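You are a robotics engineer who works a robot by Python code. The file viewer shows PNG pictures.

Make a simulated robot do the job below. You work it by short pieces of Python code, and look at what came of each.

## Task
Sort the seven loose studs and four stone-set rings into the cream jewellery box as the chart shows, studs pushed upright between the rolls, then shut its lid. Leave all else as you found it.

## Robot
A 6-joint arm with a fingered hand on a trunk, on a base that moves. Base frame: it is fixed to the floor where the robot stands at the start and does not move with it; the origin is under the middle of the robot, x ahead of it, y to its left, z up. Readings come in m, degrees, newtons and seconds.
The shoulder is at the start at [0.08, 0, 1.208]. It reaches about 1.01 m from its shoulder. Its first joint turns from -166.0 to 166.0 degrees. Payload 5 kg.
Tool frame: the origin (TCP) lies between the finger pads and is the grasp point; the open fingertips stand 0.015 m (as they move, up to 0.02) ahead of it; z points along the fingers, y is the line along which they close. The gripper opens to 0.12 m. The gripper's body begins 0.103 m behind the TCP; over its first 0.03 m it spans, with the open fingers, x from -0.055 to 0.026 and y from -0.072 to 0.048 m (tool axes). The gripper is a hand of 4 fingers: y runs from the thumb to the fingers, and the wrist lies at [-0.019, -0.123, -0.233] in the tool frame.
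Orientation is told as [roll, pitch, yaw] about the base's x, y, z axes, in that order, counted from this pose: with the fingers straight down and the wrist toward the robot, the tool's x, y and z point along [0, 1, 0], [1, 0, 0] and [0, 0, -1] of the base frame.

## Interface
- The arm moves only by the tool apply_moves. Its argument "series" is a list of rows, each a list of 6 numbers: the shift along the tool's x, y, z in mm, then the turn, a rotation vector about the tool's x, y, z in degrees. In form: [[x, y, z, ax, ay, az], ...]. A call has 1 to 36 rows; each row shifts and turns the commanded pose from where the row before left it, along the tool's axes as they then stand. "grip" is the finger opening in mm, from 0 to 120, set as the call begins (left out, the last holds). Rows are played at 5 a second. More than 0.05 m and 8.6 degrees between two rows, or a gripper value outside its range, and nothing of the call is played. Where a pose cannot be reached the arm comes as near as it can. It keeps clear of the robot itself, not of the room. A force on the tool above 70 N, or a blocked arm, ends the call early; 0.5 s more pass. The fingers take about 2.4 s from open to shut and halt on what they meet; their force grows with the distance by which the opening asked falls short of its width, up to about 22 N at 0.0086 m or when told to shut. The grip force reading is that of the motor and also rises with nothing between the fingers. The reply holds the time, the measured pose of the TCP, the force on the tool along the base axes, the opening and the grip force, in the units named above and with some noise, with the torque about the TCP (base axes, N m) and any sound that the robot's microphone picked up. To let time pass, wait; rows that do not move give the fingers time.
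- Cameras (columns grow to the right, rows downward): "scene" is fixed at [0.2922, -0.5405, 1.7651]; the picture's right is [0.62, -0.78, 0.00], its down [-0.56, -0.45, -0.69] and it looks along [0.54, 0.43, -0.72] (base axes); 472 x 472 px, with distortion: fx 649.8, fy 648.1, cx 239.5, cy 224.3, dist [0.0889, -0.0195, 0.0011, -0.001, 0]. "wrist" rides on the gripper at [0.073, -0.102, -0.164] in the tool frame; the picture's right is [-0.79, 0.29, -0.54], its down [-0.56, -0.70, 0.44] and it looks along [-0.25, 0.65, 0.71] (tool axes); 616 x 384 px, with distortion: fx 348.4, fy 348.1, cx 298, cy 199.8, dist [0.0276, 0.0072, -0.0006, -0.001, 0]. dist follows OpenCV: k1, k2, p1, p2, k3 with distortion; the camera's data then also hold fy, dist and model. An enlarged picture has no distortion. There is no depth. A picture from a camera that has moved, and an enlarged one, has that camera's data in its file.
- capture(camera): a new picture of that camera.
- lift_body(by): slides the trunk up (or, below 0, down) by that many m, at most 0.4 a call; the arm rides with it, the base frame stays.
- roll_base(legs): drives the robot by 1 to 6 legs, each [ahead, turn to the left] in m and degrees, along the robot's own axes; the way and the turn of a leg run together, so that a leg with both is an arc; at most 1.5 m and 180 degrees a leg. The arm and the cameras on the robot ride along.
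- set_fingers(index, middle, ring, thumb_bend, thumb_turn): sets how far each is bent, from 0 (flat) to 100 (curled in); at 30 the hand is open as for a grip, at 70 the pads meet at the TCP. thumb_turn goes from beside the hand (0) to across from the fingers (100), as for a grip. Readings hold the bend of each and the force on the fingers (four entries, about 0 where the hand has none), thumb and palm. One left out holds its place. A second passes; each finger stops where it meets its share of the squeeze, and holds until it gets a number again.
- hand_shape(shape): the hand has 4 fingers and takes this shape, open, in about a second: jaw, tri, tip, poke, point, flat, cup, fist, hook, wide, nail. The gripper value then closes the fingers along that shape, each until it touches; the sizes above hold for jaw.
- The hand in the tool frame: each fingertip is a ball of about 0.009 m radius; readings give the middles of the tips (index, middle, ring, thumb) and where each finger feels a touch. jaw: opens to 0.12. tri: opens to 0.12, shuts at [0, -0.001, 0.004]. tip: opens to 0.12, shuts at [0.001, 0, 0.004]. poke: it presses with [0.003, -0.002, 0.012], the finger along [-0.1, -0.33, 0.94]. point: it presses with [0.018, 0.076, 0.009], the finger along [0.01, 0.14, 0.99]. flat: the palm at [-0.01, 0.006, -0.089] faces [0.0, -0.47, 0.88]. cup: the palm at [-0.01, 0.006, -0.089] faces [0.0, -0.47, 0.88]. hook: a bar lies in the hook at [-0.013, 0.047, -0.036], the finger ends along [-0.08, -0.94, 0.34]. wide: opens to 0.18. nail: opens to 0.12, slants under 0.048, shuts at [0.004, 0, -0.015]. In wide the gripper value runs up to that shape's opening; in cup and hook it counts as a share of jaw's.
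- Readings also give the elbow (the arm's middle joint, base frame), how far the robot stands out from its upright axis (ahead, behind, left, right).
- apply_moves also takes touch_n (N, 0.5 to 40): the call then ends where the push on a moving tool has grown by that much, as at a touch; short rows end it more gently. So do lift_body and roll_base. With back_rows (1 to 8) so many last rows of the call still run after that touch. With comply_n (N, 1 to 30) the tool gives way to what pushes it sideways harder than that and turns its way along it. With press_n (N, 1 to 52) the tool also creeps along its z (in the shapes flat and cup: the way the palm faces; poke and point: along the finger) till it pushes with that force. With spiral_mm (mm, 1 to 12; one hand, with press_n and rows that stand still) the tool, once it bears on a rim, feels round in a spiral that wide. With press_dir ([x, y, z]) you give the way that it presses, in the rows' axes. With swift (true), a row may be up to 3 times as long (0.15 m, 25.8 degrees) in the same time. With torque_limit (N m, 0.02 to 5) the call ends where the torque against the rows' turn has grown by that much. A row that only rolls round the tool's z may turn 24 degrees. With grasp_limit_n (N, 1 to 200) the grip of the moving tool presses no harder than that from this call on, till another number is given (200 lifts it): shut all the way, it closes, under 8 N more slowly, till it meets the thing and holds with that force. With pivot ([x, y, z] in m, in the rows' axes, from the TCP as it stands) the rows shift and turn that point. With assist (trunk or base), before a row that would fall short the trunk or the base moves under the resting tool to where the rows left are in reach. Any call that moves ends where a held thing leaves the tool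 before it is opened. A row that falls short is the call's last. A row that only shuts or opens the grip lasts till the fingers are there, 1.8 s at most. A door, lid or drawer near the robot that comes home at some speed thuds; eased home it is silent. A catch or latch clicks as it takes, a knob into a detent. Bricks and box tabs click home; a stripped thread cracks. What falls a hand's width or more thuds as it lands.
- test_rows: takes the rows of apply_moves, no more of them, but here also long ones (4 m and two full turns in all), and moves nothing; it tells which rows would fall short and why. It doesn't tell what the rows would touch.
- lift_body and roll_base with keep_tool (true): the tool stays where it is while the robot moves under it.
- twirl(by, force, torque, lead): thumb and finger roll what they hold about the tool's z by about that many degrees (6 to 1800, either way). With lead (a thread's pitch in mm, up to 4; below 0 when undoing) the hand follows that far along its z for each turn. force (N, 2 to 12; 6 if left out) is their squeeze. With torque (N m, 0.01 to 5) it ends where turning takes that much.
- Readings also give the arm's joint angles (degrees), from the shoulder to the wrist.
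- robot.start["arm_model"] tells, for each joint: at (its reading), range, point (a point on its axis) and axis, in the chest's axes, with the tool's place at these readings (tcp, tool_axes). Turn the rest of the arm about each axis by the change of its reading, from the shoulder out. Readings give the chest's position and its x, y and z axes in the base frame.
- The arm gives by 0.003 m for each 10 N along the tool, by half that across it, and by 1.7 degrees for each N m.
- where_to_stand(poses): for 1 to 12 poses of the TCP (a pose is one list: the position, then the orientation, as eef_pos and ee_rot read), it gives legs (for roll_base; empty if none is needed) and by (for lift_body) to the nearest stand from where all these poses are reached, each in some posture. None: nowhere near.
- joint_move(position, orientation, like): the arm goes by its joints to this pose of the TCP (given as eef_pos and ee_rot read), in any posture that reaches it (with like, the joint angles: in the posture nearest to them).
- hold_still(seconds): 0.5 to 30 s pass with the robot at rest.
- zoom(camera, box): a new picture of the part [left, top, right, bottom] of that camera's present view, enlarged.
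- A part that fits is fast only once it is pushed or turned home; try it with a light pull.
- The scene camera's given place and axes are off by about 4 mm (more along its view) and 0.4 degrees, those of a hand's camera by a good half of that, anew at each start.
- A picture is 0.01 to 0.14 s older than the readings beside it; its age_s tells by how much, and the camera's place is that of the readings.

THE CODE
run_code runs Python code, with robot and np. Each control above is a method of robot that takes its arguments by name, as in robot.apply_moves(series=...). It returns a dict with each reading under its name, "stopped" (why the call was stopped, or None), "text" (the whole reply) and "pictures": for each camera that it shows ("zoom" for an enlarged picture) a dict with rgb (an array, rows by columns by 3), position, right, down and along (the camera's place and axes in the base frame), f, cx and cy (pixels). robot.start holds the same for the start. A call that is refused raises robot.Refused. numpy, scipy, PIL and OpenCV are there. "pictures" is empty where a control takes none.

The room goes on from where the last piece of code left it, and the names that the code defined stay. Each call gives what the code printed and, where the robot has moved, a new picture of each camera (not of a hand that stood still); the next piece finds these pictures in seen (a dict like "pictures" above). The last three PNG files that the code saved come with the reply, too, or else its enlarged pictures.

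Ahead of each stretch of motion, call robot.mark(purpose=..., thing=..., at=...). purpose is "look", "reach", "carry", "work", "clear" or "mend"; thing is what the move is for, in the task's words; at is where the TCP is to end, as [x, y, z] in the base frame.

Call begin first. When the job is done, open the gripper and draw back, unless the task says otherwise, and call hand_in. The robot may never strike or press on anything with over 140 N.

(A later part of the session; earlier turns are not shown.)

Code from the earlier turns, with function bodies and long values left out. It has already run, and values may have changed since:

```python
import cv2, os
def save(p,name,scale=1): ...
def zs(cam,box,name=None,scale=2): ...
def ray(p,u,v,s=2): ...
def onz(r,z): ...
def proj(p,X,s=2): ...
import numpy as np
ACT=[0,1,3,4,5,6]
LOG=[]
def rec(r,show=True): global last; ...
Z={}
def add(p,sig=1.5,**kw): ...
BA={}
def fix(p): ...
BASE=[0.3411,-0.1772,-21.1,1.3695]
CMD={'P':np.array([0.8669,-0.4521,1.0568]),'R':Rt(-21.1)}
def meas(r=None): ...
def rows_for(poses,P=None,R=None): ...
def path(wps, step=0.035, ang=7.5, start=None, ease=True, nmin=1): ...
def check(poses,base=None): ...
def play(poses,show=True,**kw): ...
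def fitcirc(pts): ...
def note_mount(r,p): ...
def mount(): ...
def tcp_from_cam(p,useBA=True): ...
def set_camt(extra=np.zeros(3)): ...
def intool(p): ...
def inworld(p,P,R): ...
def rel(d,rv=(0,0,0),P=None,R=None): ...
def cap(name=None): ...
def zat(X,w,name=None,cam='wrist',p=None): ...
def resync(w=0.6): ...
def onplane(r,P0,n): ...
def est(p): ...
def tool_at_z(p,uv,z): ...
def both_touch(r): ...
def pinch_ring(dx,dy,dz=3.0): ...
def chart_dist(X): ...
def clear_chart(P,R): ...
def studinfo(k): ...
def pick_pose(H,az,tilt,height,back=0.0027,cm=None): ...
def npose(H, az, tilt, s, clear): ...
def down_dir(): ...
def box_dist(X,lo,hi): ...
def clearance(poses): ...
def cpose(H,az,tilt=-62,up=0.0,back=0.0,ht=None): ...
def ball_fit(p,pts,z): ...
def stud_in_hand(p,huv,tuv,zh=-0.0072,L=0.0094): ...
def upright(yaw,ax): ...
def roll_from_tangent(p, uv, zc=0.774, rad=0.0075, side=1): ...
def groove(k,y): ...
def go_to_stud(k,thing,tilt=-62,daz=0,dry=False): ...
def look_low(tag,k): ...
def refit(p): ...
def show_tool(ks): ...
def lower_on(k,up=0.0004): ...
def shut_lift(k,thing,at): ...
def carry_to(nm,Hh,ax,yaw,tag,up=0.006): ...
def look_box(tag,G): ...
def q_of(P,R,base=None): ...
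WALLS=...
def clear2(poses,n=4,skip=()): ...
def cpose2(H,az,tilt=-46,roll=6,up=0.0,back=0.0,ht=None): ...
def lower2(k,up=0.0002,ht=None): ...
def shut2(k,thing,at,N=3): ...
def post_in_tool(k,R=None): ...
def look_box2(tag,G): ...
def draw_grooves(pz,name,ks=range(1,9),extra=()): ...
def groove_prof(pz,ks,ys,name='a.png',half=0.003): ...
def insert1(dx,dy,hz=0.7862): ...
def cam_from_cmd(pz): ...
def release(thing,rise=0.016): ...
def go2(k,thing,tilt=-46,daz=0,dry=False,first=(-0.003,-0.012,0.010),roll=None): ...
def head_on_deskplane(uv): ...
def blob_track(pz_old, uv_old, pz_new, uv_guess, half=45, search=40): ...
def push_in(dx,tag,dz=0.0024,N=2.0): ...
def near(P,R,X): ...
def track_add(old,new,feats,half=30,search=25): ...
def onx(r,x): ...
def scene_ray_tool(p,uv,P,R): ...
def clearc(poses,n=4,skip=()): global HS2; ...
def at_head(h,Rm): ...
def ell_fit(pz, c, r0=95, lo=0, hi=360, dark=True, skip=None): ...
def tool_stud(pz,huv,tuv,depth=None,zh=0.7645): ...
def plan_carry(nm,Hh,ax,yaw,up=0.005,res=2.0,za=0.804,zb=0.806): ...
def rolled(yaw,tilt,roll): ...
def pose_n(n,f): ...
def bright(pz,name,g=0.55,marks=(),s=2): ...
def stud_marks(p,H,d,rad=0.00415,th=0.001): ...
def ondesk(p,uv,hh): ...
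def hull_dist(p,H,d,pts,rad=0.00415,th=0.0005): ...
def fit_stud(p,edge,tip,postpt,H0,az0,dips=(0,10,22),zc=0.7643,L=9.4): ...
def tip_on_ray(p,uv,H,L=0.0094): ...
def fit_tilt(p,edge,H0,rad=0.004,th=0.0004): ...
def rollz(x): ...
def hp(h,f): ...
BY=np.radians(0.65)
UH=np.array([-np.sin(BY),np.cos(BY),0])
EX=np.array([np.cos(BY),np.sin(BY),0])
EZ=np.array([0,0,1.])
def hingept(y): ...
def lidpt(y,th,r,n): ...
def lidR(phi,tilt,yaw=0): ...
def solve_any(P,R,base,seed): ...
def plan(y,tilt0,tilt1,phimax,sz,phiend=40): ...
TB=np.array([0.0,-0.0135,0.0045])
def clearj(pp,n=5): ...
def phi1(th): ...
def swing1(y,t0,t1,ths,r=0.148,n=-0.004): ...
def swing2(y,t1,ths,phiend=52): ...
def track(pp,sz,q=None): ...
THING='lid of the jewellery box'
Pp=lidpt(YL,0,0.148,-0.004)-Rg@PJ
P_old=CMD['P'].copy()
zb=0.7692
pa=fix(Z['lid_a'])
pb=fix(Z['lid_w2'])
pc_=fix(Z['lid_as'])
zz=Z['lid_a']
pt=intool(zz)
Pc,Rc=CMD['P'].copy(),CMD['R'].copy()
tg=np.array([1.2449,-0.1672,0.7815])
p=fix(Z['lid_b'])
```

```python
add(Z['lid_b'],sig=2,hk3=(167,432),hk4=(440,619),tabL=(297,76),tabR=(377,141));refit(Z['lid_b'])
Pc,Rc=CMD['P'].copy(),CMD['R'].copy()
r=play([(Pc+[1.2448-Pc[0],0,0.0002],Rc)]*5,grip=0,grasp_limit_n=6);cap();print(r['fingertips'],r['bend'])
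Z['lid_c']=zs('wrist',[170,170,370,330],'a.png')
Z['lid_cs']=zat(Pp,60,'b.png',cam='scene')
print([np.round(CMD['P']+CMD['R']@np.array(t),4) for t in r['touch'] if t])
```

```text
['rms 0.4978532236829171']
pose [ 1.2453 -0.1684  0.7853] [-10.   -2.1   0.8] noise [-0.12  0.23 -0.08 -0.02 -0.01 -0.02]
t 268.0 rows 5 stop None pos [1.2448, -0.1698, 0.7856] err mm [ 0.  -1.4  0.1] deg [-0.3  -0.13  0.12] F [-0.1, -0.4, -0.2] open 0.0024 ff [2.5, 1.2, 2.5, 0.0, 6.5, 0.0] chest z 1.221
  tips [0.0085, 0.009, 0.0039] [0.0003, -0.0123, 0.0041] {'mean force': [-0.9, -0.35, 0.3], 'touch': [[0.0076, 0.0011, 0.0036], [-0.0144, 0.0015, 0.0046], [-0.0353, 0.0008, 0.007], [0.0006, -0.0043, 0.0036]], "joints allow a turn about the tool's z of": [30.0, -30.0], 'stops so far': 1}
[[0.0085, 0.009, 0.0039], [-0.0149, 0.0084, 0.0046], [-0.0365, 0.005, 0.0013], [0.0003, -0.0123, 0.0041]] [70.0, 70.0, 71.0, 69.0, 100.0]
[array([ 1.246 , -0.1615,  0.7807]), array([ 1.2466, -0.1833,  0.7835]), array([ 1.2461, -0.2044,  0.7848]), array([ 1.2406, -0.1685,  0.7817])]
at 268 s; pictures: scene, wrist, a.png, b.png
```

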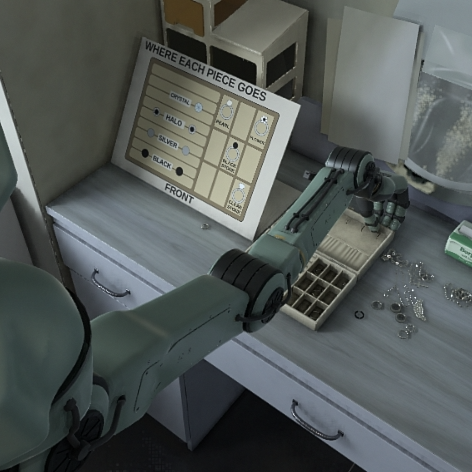

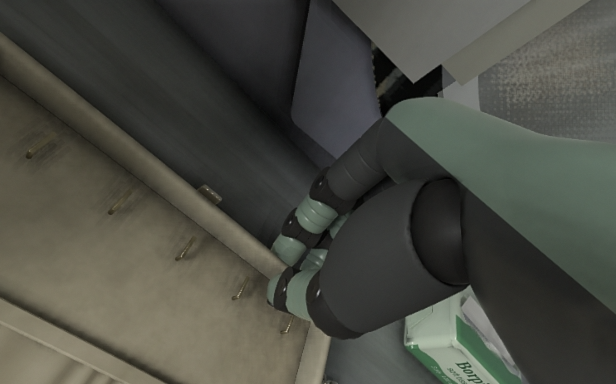

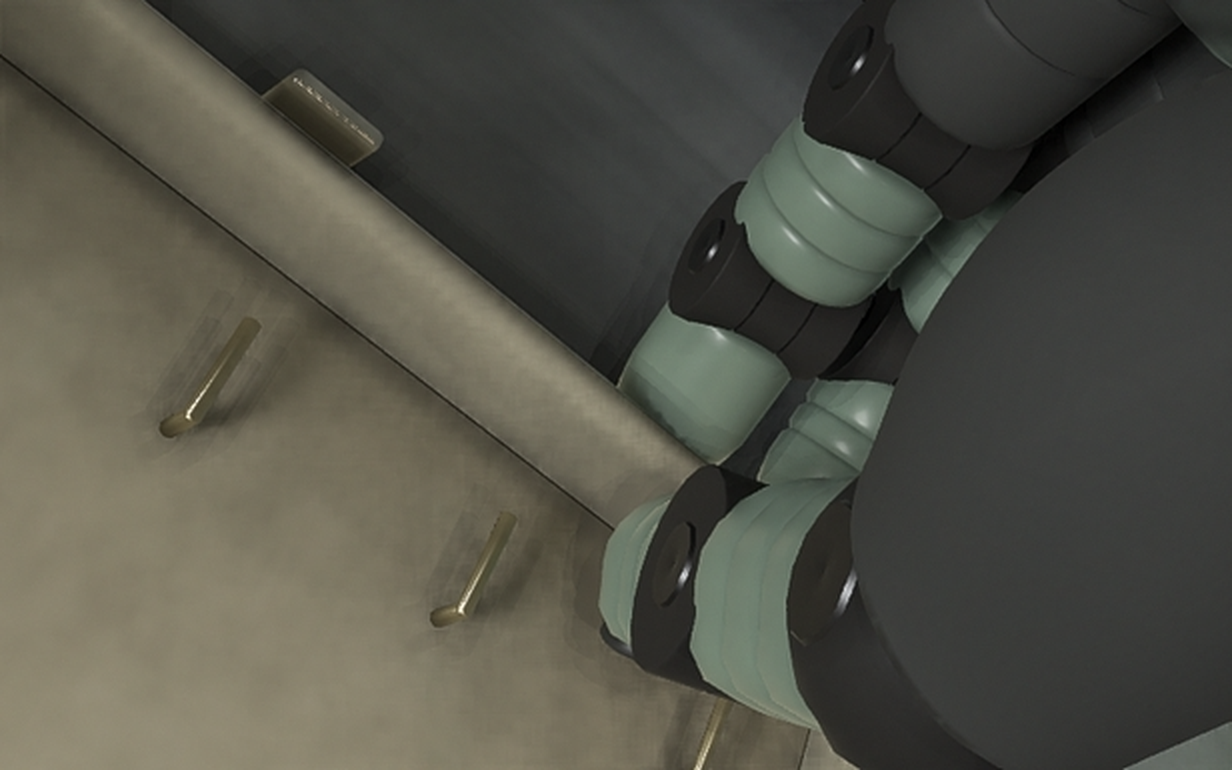

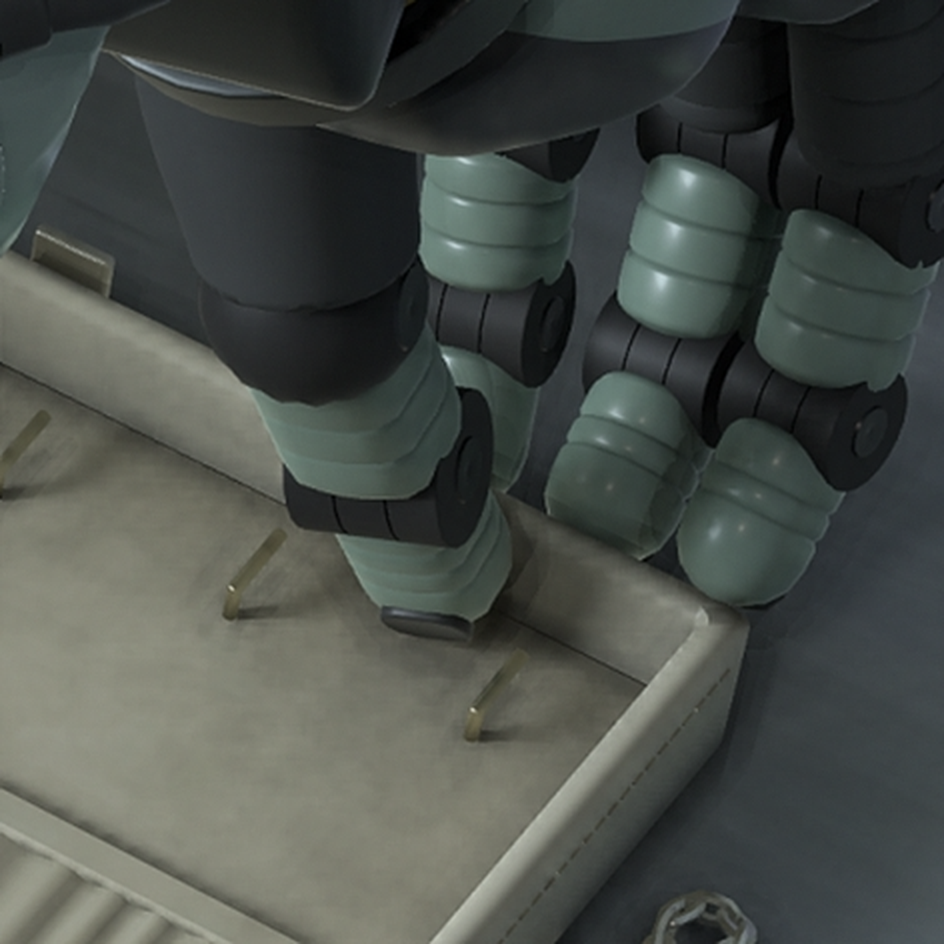

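```python
resync(0.4)
PJ=np.array([0.003,-0.0015,0.004])
X0=CMD['P']+CMD['R']@PJ;YL=X0[1];rel0=X0-hingept(YL);r0,n0=rel0@EX,rel0[2];print(X0,r0,n0)
def phi1(th): return np.interp(th,[0,50,100,112],[2,45,82,86])
def sw1(th,r=None):
    R=lidR(phi1(th),np.interp(th,[0,70],[-10,-22]));return (lidpt(YL,th,r0 if r is None else r,n0)-R@PJ,R)
robot.mark(purpose='work',thing=THING,at=[0.94,-0.168,0.80])
r=play([sw1(t) for t in (1,3.5,7.5,12,15)]);cap();print(r['fingertips'],r['bend'])
Z['lid_d']=zs('wrist',[170,170,370,330],'a.png')
Z['lid_ds']=zs('scene',[270,150,440,340],'b.png')
```

```text
[ 1.2435 -0.1664  0.781 ] 0.14670810960394323 -0.00434482284740445
t 269.5 rows 5 stop None pos [1.24, -0.1688, 0.8227] err mm [ 0.1 -1.9 -1.2] deg [ 0.16  0.1  -0.21] F [-1.1, 0.2, -0.2] open 0.0027 ff [3.0, 1.7, 1.6, 0.1, 6.1, 0.1] chest z 1.221
  tips [0.0085, 0.009, 0.0039] [0.0003, -0.0118, 0.0033] {'touch': [[0.0084, 0.0016, 0.0035], [-0.0146, 0.0018, 0.0049], [-0.0372, 0.0028, 0.0082], [0.0002, -0.0037, 0.003]], "joints allow a turn about the tool's z of": [60.0, -60.0], 'stops so far': 1}
[[0.0085, 0.009, 0.0039], [-0.0154, 0.0098, 0.0056], [-0.0361, 0.0046, -0.0009], [0.0003, -0.0118, 0.0033]] [70.0, 70.0, 71.0, 69.0, 100.0]
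at 269 s; pictures: scene, wrist, a.png, b.png
```

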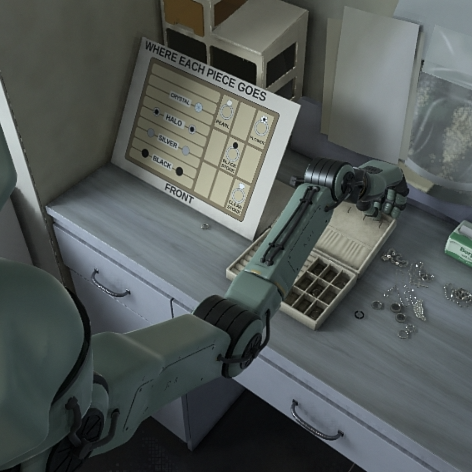

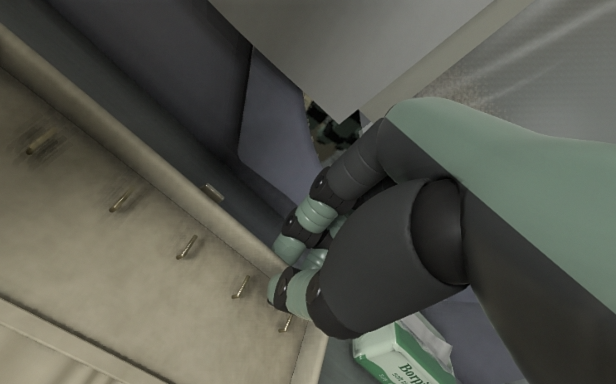

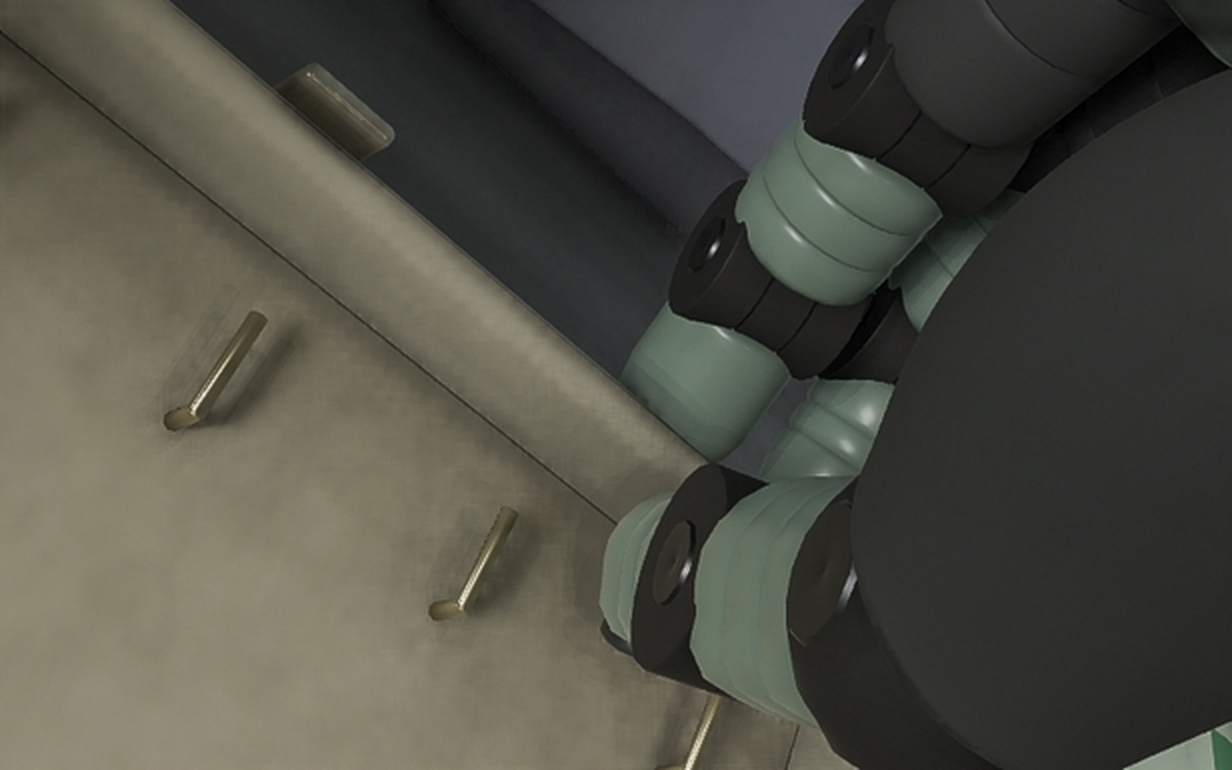

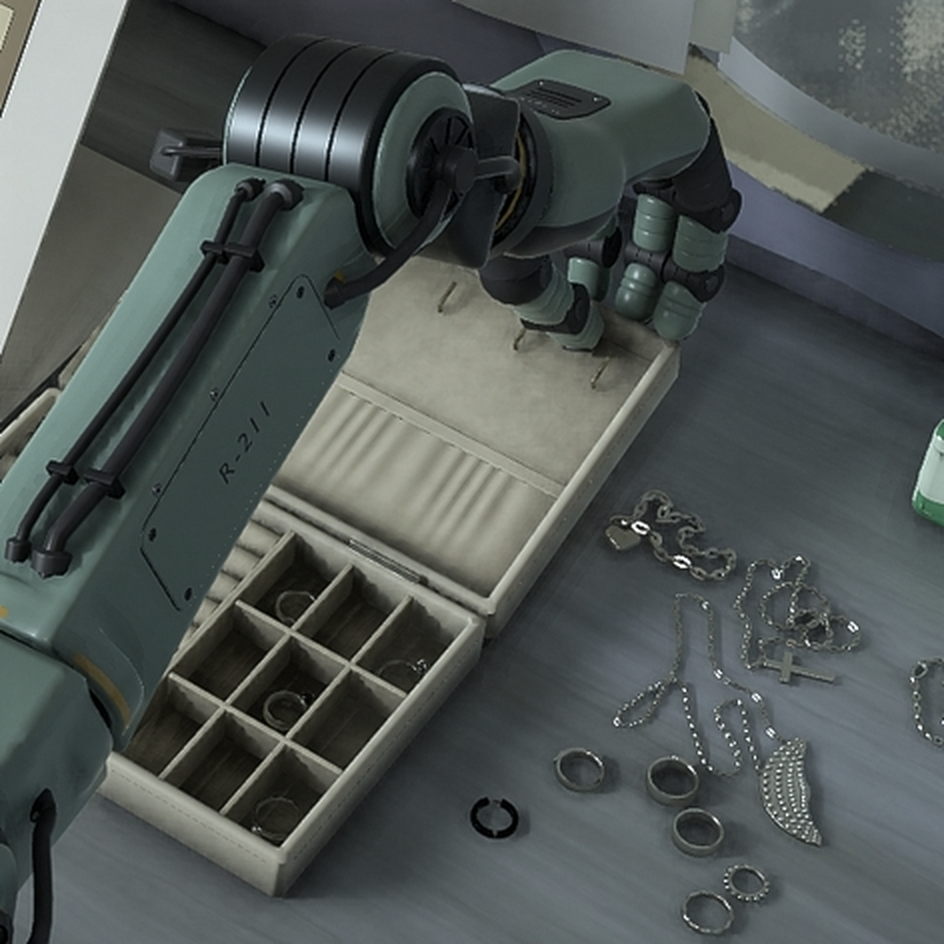

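```python
ths=[17,21]+list(np.arange(26,107,5.))+[110,112.5,113.5]
pp=[sw1(t) for t in ths]
Q=track(pp,BASE[3],np.array(last['joint angles']));print(np.round(Q[-1,ACT]),'step',np.abs(np.diff(Q,axis=0)).max(),'bend',np.abs(Q[:,5]).min(),clearj(pp,4))
t=robot.test_rows(series=rows_for(pp));print(t['text'][:600])
```

```text
[ -36.    3.   93. -134.  -42.  120.] step 11.029897671501885 bend 29.27016578739 [('wrist/desk', 28), ('cam/front', 29), ('cam/desk', 35), ('cam/left', 35)]
every row is in reach
fingertips at the last pose, as now bent (base frame): [[1.045, -0.163, 0.933], [1.038, -0.185, 0.935], [1.025, -0.203, 0.93], [1.04, -0.17, 0.912]]
at 269 s; pictures: scene, wrist
```

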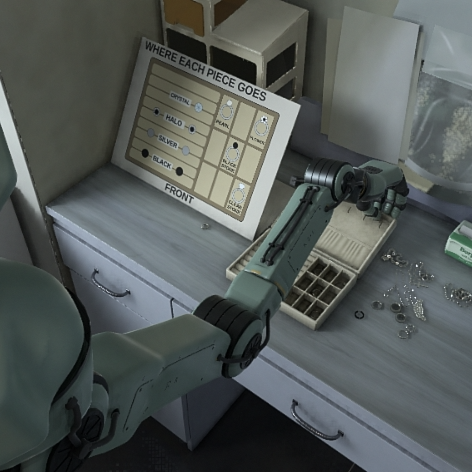

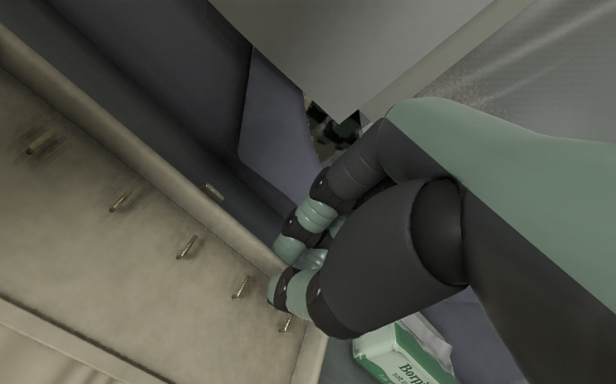

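```python
r=play(pp);cap();print(r['fingertips'],r['bend'],r['joint angles'],r['elbow'])
Z['lid_e']=zs('wrist',[170,170,370,330],'a.png')
Z['lid_es']=zs('scene',[215,170,385,340],'b.png')
```

```text
t 274.3 rows 22 stop None pos [1.0373, -0.1691, 0.927] err mm [-0.3 -0.7  3.6] deg [-0.13 -0.4   0.05] F [-0.6, 2.7, 3.3] open 0.0023 ff [6.2, 2.6, 0.0, 0.1, 4.1, 0.0] chest z 1.2213
  tips [0.0078, 0.0112, 0.0058] [-0.0005, -0.0118, 0.0033] {'touch': [[0.0081, 0.0045, 0.0067], [-0.0141, 0.0028, 0.0065], None, [0.0005, -0.0031, 0.0029]], "joints allow a turn about the tool's z of": [120.0, -30.0], 'stops so far': 1}
[[0.0078, 0.0112, 0.0058], [-0.0142, 0.0105, 0.0035], [-0.0362, 0.0041, 0.0], [-0.0005, -0.0118, 0.0033]] [68.0, 70.0, 71.0, 70.0, 100.0] [-35.7, 3.2, 0.0, 93.6, -134.6, -42.0, 120.1] [0.4753, -0.1884, 0.8155]
at 274 s; pictures: scene, wrist, a.png, b.png
```

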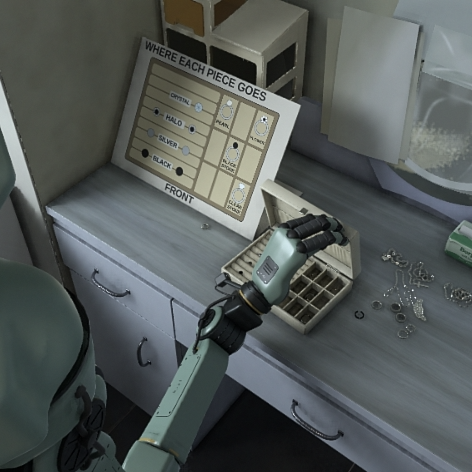

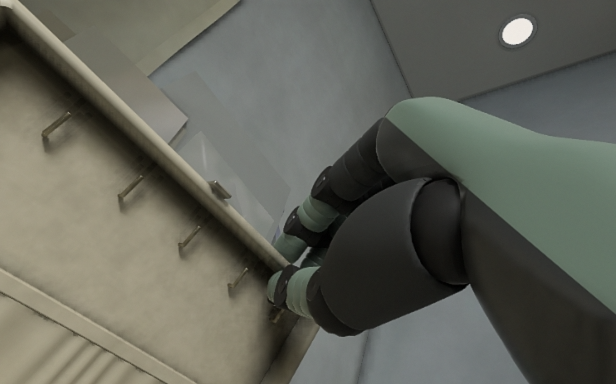

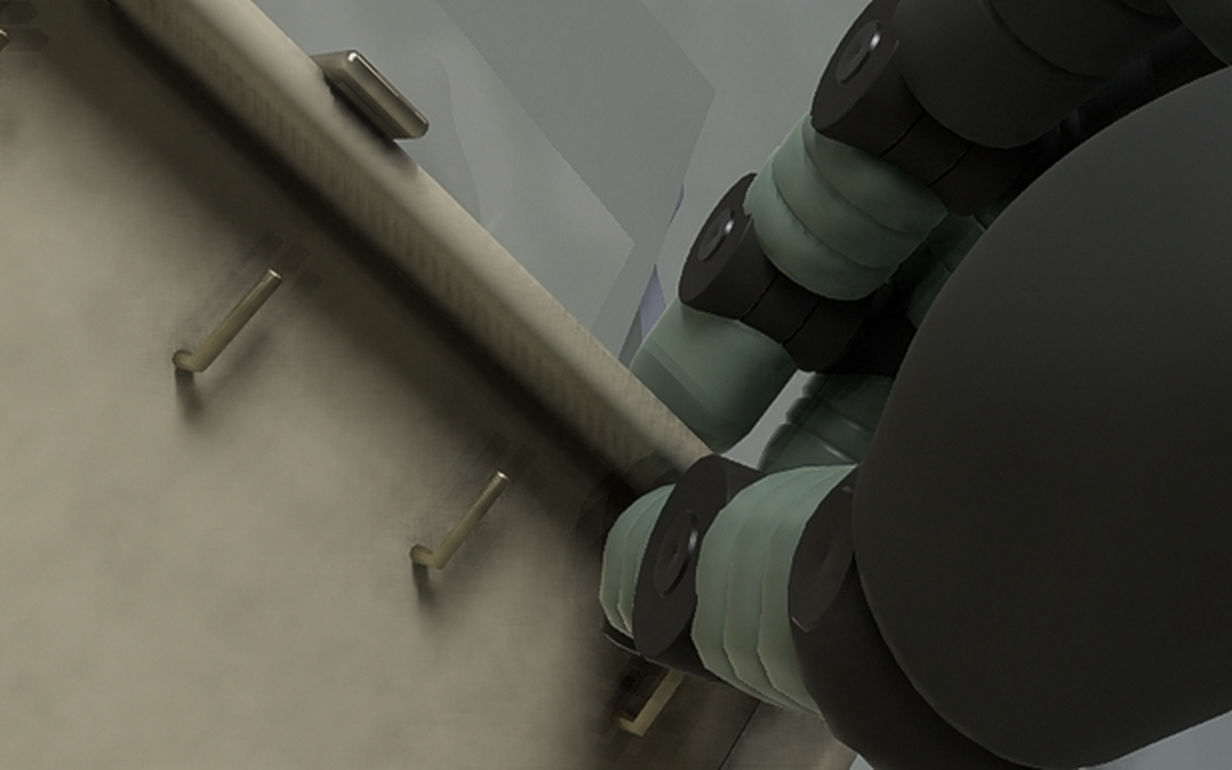

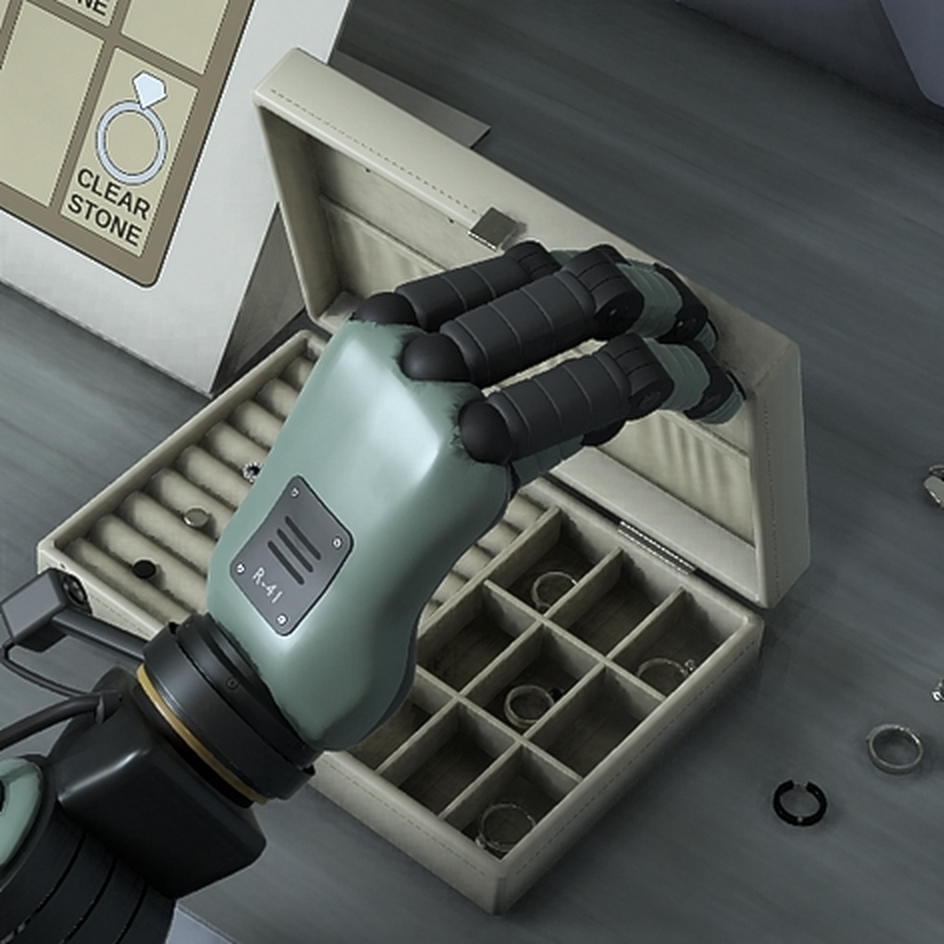

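```python
pe=fix(Z['lid_es'])
pts={'K1L':(144,569),'S3L':(196,518),'H5L':(252,470),'x11':(536,618),'x12':(601,654),'x22':(524,739),'x21':(458,700)}
Z['lid_es2']=zs('scene',[275,250,360,340],'a.png');Z['lid_es3']=zs('scene',[215,215,295,295],'b.png')
for k,uv in pts.items():
    X=onz(ray(pe,*uv),BA['X'][k][2]);print(k,X,np.round((X-BA['X'][k])*1e3,1))
for nm in ('lid_es2','lid_es3'):
    p=fix(Z[nm]);print({k:tuple(int(v) for v in np.round(proj(p,onz(ray(pe,*uv),BA['X'][k][2])))) for k,uv in pts.items()})
print(LOG[-1]['wrist_torque'],{k:v for k,v in last.items() if 'sound' in k or 'heard' in k})
print(last['text'][:1500])
```

```text
K1L [ 0.9604 -0.0242  0.781 ] [-5.1  9.6  0. ]
S3L [ 0.991  -0.0242  0.781 ] [-5.1  6.7  0. ]
H5L [ 1.022  -0.0262  0.7812] [-4.7  5.6  0. ]
x11 [ 1.0274 -0.1472  0.7821] [-16.3   5.    0. ]
x12 [ 1.0276 -0.1743  0.7825] [-16.2   5.9   0. ]
x22 [ 0.98   -0.1739  0.7825] [-16.8   6.5   0. ]
x21 [ 0.9803 -0.1464  0.782 ] [-16.4   6.3  -0. ]
{'K1L': (-333, 235), 'S3L': (-235, 138), 'H5L': (-129, 47), 'x11': (408, 327), 'x12': (531, 395), 'x22': (385, 556), 'x21': (261, 482)}
{'K1L': (302, 676), 'S3L': (413, 567), 'H5L': (531, 466), 'x11': (1134, 780), 'x12': (1272, 856), 'x22': (1109, 1037), 'x21': (969, 954)}
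[-0.01, -0.07, 0.01] {}
clock: 274.3
eef_pos: [1.0373, -0.1691, 0.927]
ee_rot: [-24.2, -86.4, 2.9]
ft_force: [-0.6, 2.7, 3.3]
wrist_torque: [-0.01, -0.07, 0.01]
opening: 0.0023
finger_force: 6.1
shape: jaw
bend: [68.0, 70.0, 71.0, 70.0, 100.0]
finger forces: [6.2, 2.6, 0.0, 0.1, 4.1, 0.0]
fingertips: [[0.0078, 0.0112, 0.0058], [-0.0142, 0.0105, 0.0035], [-0.0362, 0.0041, 0.0], [-0.0005, -0.0118, 0.0033]]
touch: [[0.0081, 0.0045, 0.0067], [-0.0141, 0.0028, 0.0065], -, [0.0005, -0.0031, 0.0029]]
joint angles: [-35.7, 3.2, 0.0, 93.6, -134.6, -42.0, 120.1]
elbow: [0.4753, -0.1884, 0.8155]
joints allow a turn about the tool's z of: [120.0, -30.0]
trunk travel left (down, up): [-0.501, 0.339]
robot x, y, heading: [0.3411, -0.1768, -21.3]
stands out: [0.666, 0.296, 0.345, 0.338]
chest position: [0.3396, -0.1753, 1.2213]
chest axes: [[0.9336, -0.3584, 0.0006], [0.3584, 0.9336, -0.0002], [-0.0005, 0.0004, 1.0]]
stops so far: 1
at 274 s; pictures: a.png, b.png
```

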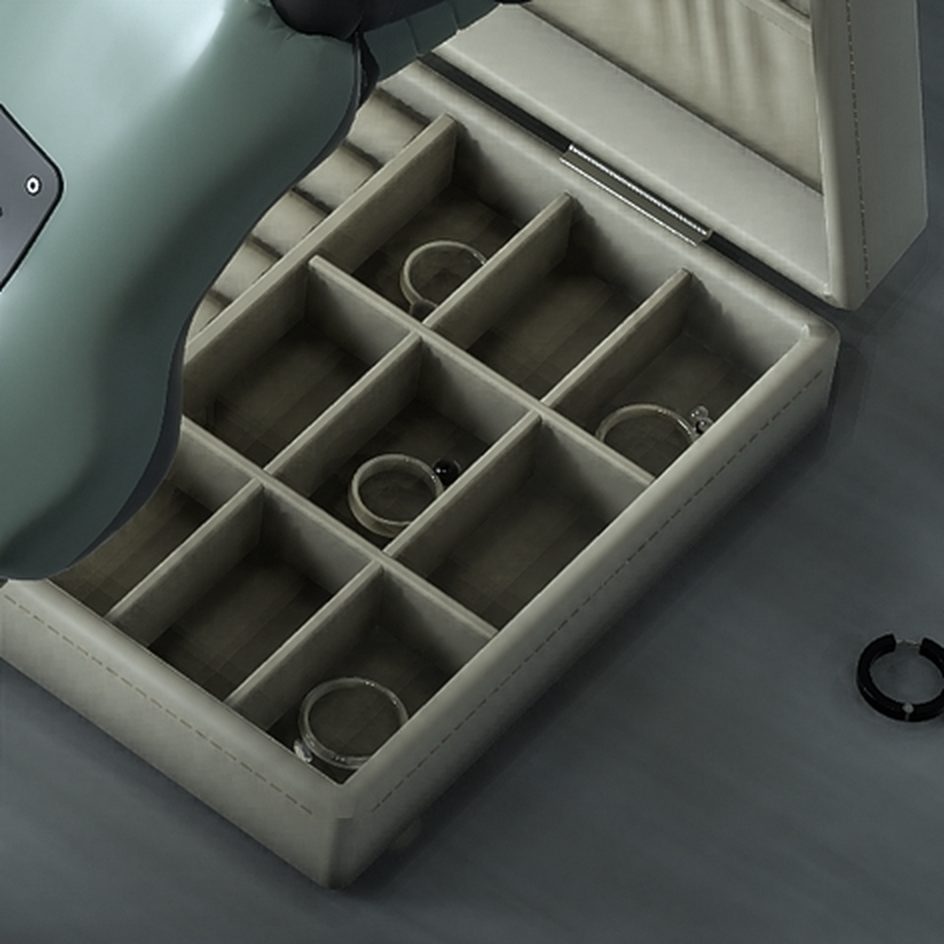

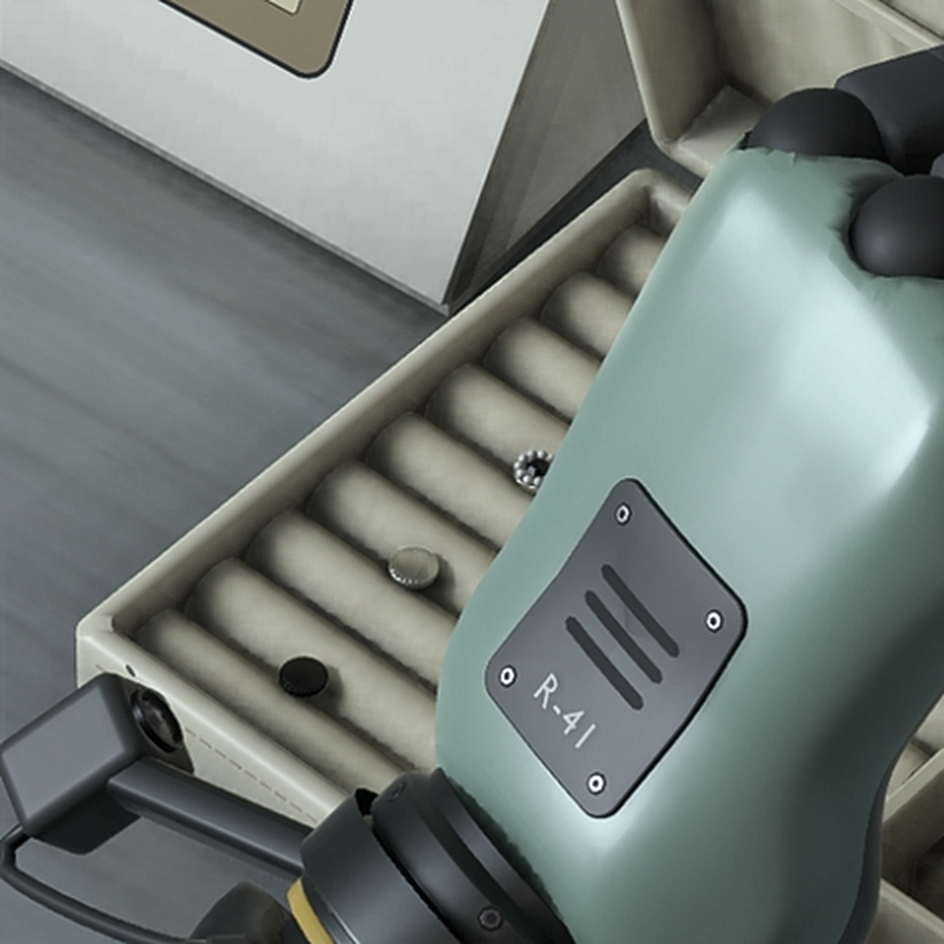

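```python
import inspect
print(BY,UH,EX,YL)
p=robot.capture(camera='scene')
p=robot.capture(camera='wrist')
```

```text
0.011344640137963142 [-0.0113  0.9999  0.    ] [0.9999 0.0113 0.    ] -0.16644963484176292
at 274 s; pictures: none, as the robot has not moved
```

```python
S=robot.capture(camera='scene')['pictures']['scene']; save(S,'s_now.png',2)
W=robot.capture(camera='wrist')['pictures']['wrist']; save(W,'w_now.png',2)
Z['n1']=zs('scene',[190,170,370,350],'n1.png')
print(Z['n1']['rgb'].shape, [k for k in Z.keys()])
print(EX,UH,EZ,r0,n0,PJ,TB)
print(WALLS)
```

```text
(472, 472, 3) ['lift_box', 'lift_right', 'lift_scene', 'arc_ring', 'arc_all', 'arc_scene', 'a2_1', 'a2_2', 'a2_3', 'a2_clear', 'a2_bands', 'a2_rest', 'a2_pearl', 'a2_st', 'a2_left', 'n_pouch', 'n_2', 'n_3', 'h1_tips', 'h1_st', 'h1_ring', 'r1', 'r2', 'r3', 'r4', 'c1_a', 'c1_b', 'c1_box', 'c2', 'c2_box', 'c2_b1', 'c3', 'f1', 'f1_thin', 'f1_sc', 'f2', 'f4', 'f4_sc', 'f5', 'f6', 'f7', 'f7b', 'f8', 'p1', 'p1b', 'p1_thin', 'p1_h', 'p2', 'p3', 'p4', 'p4b', 'p4_g', 'p4_g2', 'p5', 't1', 't1s', 't1_far', 't1_ring', 't2', 't3', 't4', 't5', 't5s', 't6', 't6b', 't6s', 't6_g', 't6_g2', 't7', 's1a', 's1as', 's1a_l', 's1a_l2', 's1b', 's1b_l', 's1c', 's1c_l', 's1d', 's1e', 's1e_l', 's2a', 's2a_s', 's2a_1', 's2a_2', 's2b', 's2b_1', 's2b_2', 's2c', 's2d', 's2d_s', 's2e', 's2e_l', 's2e_s', 's2f', 's2f_s', 's2f_l', 's2g', 's2g_s', 's2h', 's2h_s', 's2h_l', 's2h_z', 'b2a', 'b2a_1', 'b2a_2', 'b2a_3', 'b2b', 'b2c', 'b2d', 'b2e', 'b2e_l', 'b2e_s', 'b2e_f', 'sc_h1', 'sc_s1', 'sc_h2', 'h1a', 'h1a_1', 'h1a_2', 'h1a_3', 'sc_B2', 'sc_box', 'h1b', 'h1b_2', 'h1b_3', 'h1c', 'h1d', 'h1e', 'h1e_l', 'h1e_s', 'h1e_g', 'h1e_c', 'h1f', 'h1f_s', 'h1g', 'h1g_s', 'h1h', 'h1h_s', 'h2a', 'h2a_1', 'h2a_2', 'sc_H5L', 'h2a_3', 'h2a_4', 'h2b', 'h2b_3',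 'h2b2', 'h2b2_3', 'h2c', 'h2d', 'h2e', 'h2e_l', 'h2e_s', 'h2e_g', 'h2e_h', 'h2f', 'h2f_s', 'h2f_g', 'h2f_h', 'h2g', 'h2g_s', 'h2h_s', 'h2h', 'S1a', 'S1a_1', 'S1a_2', 'S1a_3', 'S1b', 'S1b_3', 'S1b_1', 'S1b2', 'S1b2_3', 'S1c', 'S1d', 'S1e', 'S1e_l', 'S1e_s', 'S1e_g', 'S1e_h', 'S1f', 'S1f_s', 'S1f_h', 'S1g', 'S1g_s', 'S1g_h', 'S1h', 'S1h_s', 'S1h_c', 'S1i', 'S1i_s', 'S1j', 'S1j_s', 'S1k_s', 'S1k', 'B2a', 'B2a_1', 'B2a_2', 'B2a_s', 'B2a_4', 'B2b', 'B2b_4', 'B2b2', 'B2b2_4', 'B2c', 'B2r', 'B2r_s', 'B2r2', 'B2r3', 'K1a', 'K1a_1', 'K1b', 'K1b2', 'K1b3', 'K1b4', 'K1c', 'K1d', 'K1e', 'K1e_l', 'K1e_s', 'K1e_g', 'K2a', 'K2_s', 'K2a_c', 'K2b', 'K2b_s', 'K2b_c', 'K2c', 'K2d', 'K2d2', 'K2e', 'K2e_s', 'K3a', 'K3a_c', 'K3b', 'K3c', 'K3c_2', 'K3c_3', 'K3d', 'K3e', 'K3f', 'K3f_s', 'K3g', 'K3g_s', 'K4a', 'K4a_s', 'K4b', 'K4c', 'K4c_s', 'K4d', 'K4e', 'K5a', 'K5a_2', 'K5b', 'K5c', 'K5c_s', 'K5d', 'K5e', 'K5f', 'K5f_l', 'K5f_s', 'K5f_2', 'K5f_3', 'K5g', 'K5g_l', 'K5g_2', 'K5g_s', 'K5g_3', 'K5h', 'K5h_s', 'K5h_2', 'K5h_3', 'K5h_l', 'b1a', 'b1a_l', 'b1b', 'b1c', 'b1d', 'b1e', 'b1e_l', 'b1e_2', 'b1e_s', 'b1f', 'b1f_2', 'b1f_s', 'b1f_s2', 'b1g', 'b1g_2', 'b1g_s', 'b1g_3', 'b1g_s2', 'b1g_4', 'b1g_5', 'cr_s', 'cr_s2', 'cra', 'cra_l', 'cra_s', 'crb', 'crb_s', 'crc', 'crc_s', 'crd', 'crd_s', 'cre', 'cre_l', 'crf', 'crf_l', 'crf_s', 'crg', 'crh', 'cri', 'crj', 'crj_l', 'crj_s', 'crj_2', 'crk', 'crk_l', 'crk_s', 'crl', 'crl_l', 'crl_s', 'crl_3', 'lid_s', 'lid_w', 'hR_s', 'farR_s', 'hL_w', 'all_s', 'lid_w2', 'lid_a', 'lid_as', 'lid_b', 'lid_bs', 'lid_c', 'lid_cs', 'lid_d', 'lid_ds', 'lid_e', 'lid_es', 'lid_es2', 'lid_es3', 'n1']
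[0.9999 0.0113 0.    ] [-0.0113  0.9999  0.    ] [0. 0. 1.] 0.14670810960394323 -0.00434482284740445 [ 0.003  -0.0015  0.004 ] [ 0.     -0.0135  0.0045]
{'front': ([0.9445, -0.2125, 0.76], [0.9497, 0.002, 0.787]), 'left': ([0.9445, -0.005, 0.76], [1.095, 0.002, 0.787]), 'right': ([0.9445, -0.2125, 0.76], [1.095, -0.207, 0.787]), 'back': ([1.0885, -0.2125, 0.76], [1.25, 0.002, 0.788]), 'cells': ([0.95, -0.207, 0.76], [1.0885, -0.1235, 0.7836]), 'rolls': ([0.95, -0.1235, 0.76], [1.0885, -0.005, 0.7805]), 'desk': ([0.868, -1, 0.7], [1.45, 0.4, 0.7602])}
at 274 s; pictures: s_now.png, w_now.png, n1.png
```

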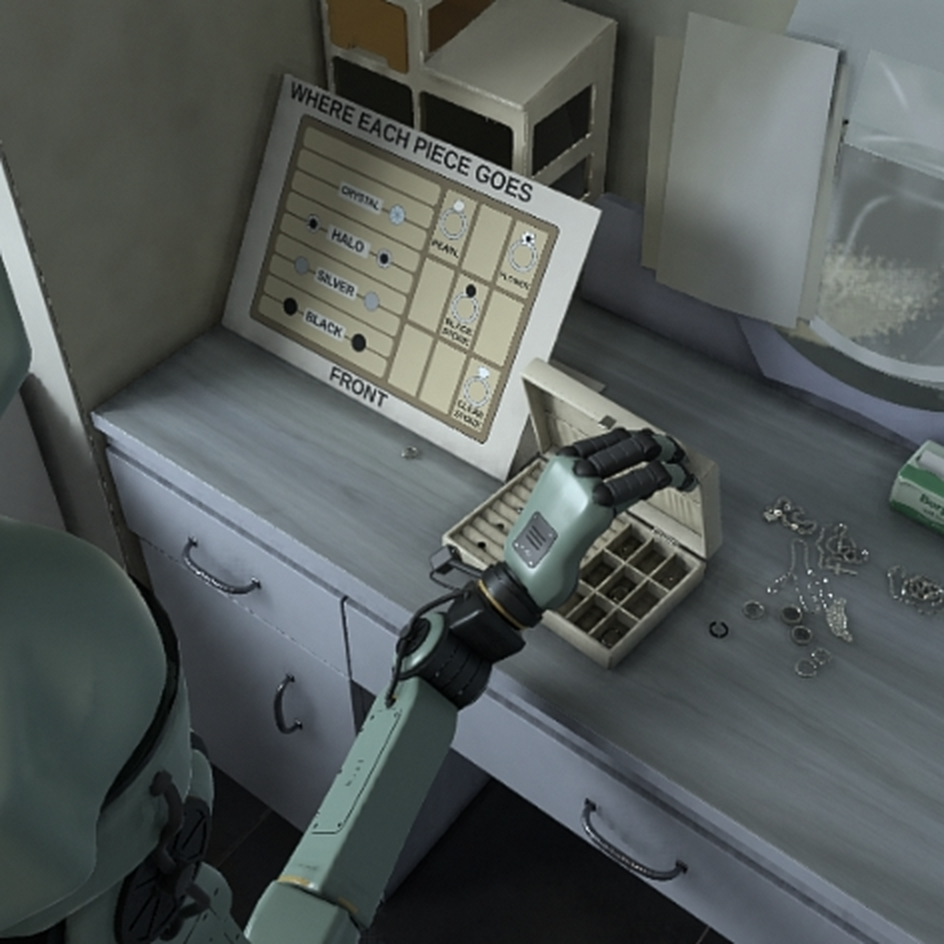

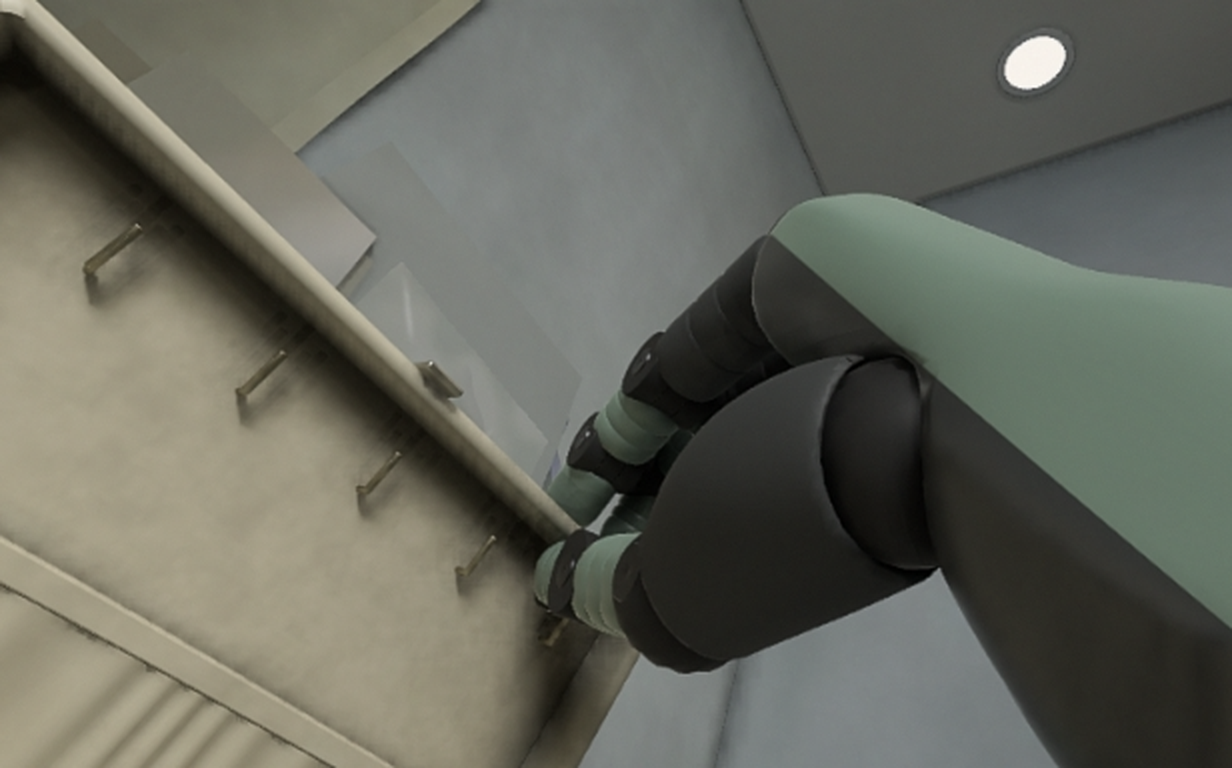

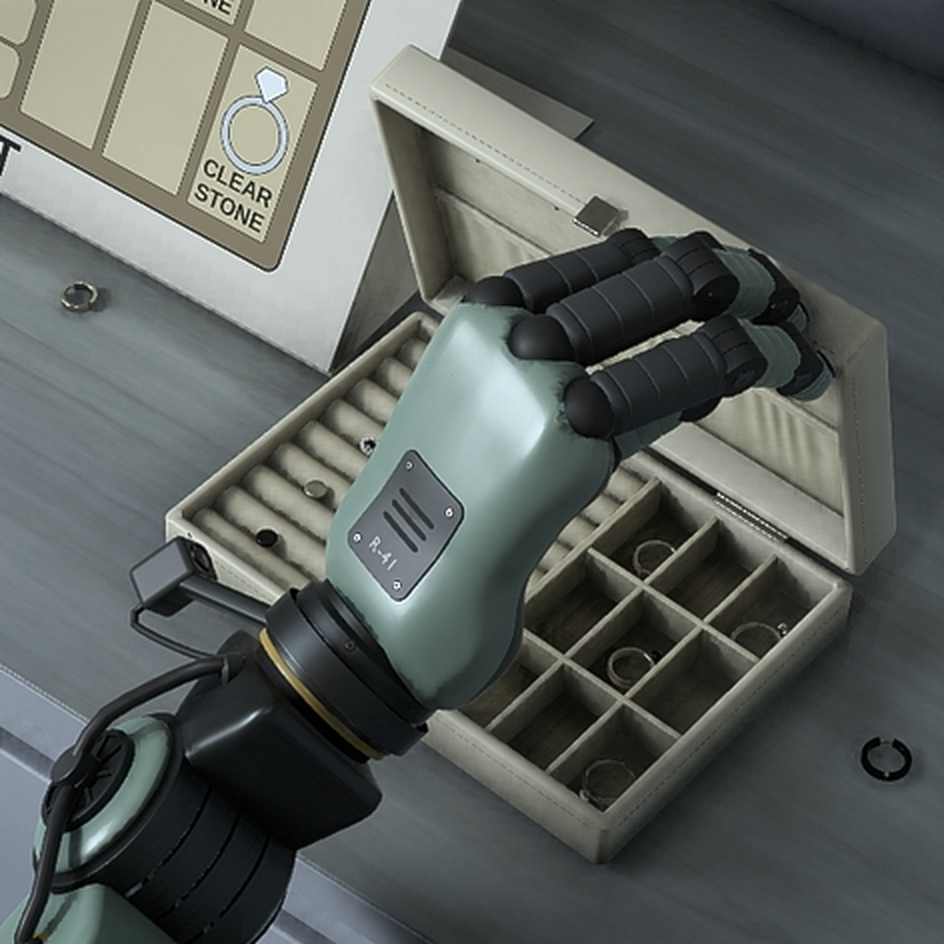

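```python
for k in ['all_s','lid_s','lid_as','lid_bs','lid_cs','lid_ds','lid_es','n1']:
    p=Z[k]; print(k,p['f'],p['cx'],p['cy'],np.round(p['along'],3))
def rewarp(src,dst):
    # src picture re-rendered into dst's camera (same centre)
    def K(p): return np.array([[p['f'],0,p['cx']],[0,p['f'],p['cy']],[0,0,1.]])
    def RR(p): return np.array([p['right'],p['down'],p['along']])
    H=K(dst)@RR(dst)@RR(src).T@np.linalg.inv(K(src))
    q=dict(dst);q['rgb']=cv2.warpPerspective(np.ascontiguousarray(src['rgb']),H,dst['rgb'].shape[1::-1],flags=cv2.INTER_CUBIC);return q
bright(rewarp(Z['all_s'],Z['n1']),'a.png',0.7)
bright(rewarp(Z['lid_ds'],Z['n1']),'b.png',0.7)
bright(Z['n1'],'c.png',0.7)
```

```text
all_s 2049.4 77.2 60.4 [ 0.544  0.432 -0.719]
lid_s 2043.7 -47.4 139.4 [ 0.544  0.432 -0.719]
lid_as 5112.1 -841.8 254.2 [ 0.544  0.432 -0.719]
lid_bs 5112.1 -841.8 254.2 [ 0.544  0.432 -0.719]
lid_cs 5112.1 -841.8 254.2 [ 0.544  0.432 -0.719]
lid_ds 1613.9 -49.0 184.8 [ 0.544  0.432 -0.719]
lid_es 1804.0 68.8 151.0 [ 0.544  0.432 -0.719]
n1 1704.8 130.2 142.7 [ 0.544  0.432 -0.719]
at 274 s; pictures: a.png, b.png, c.png
```

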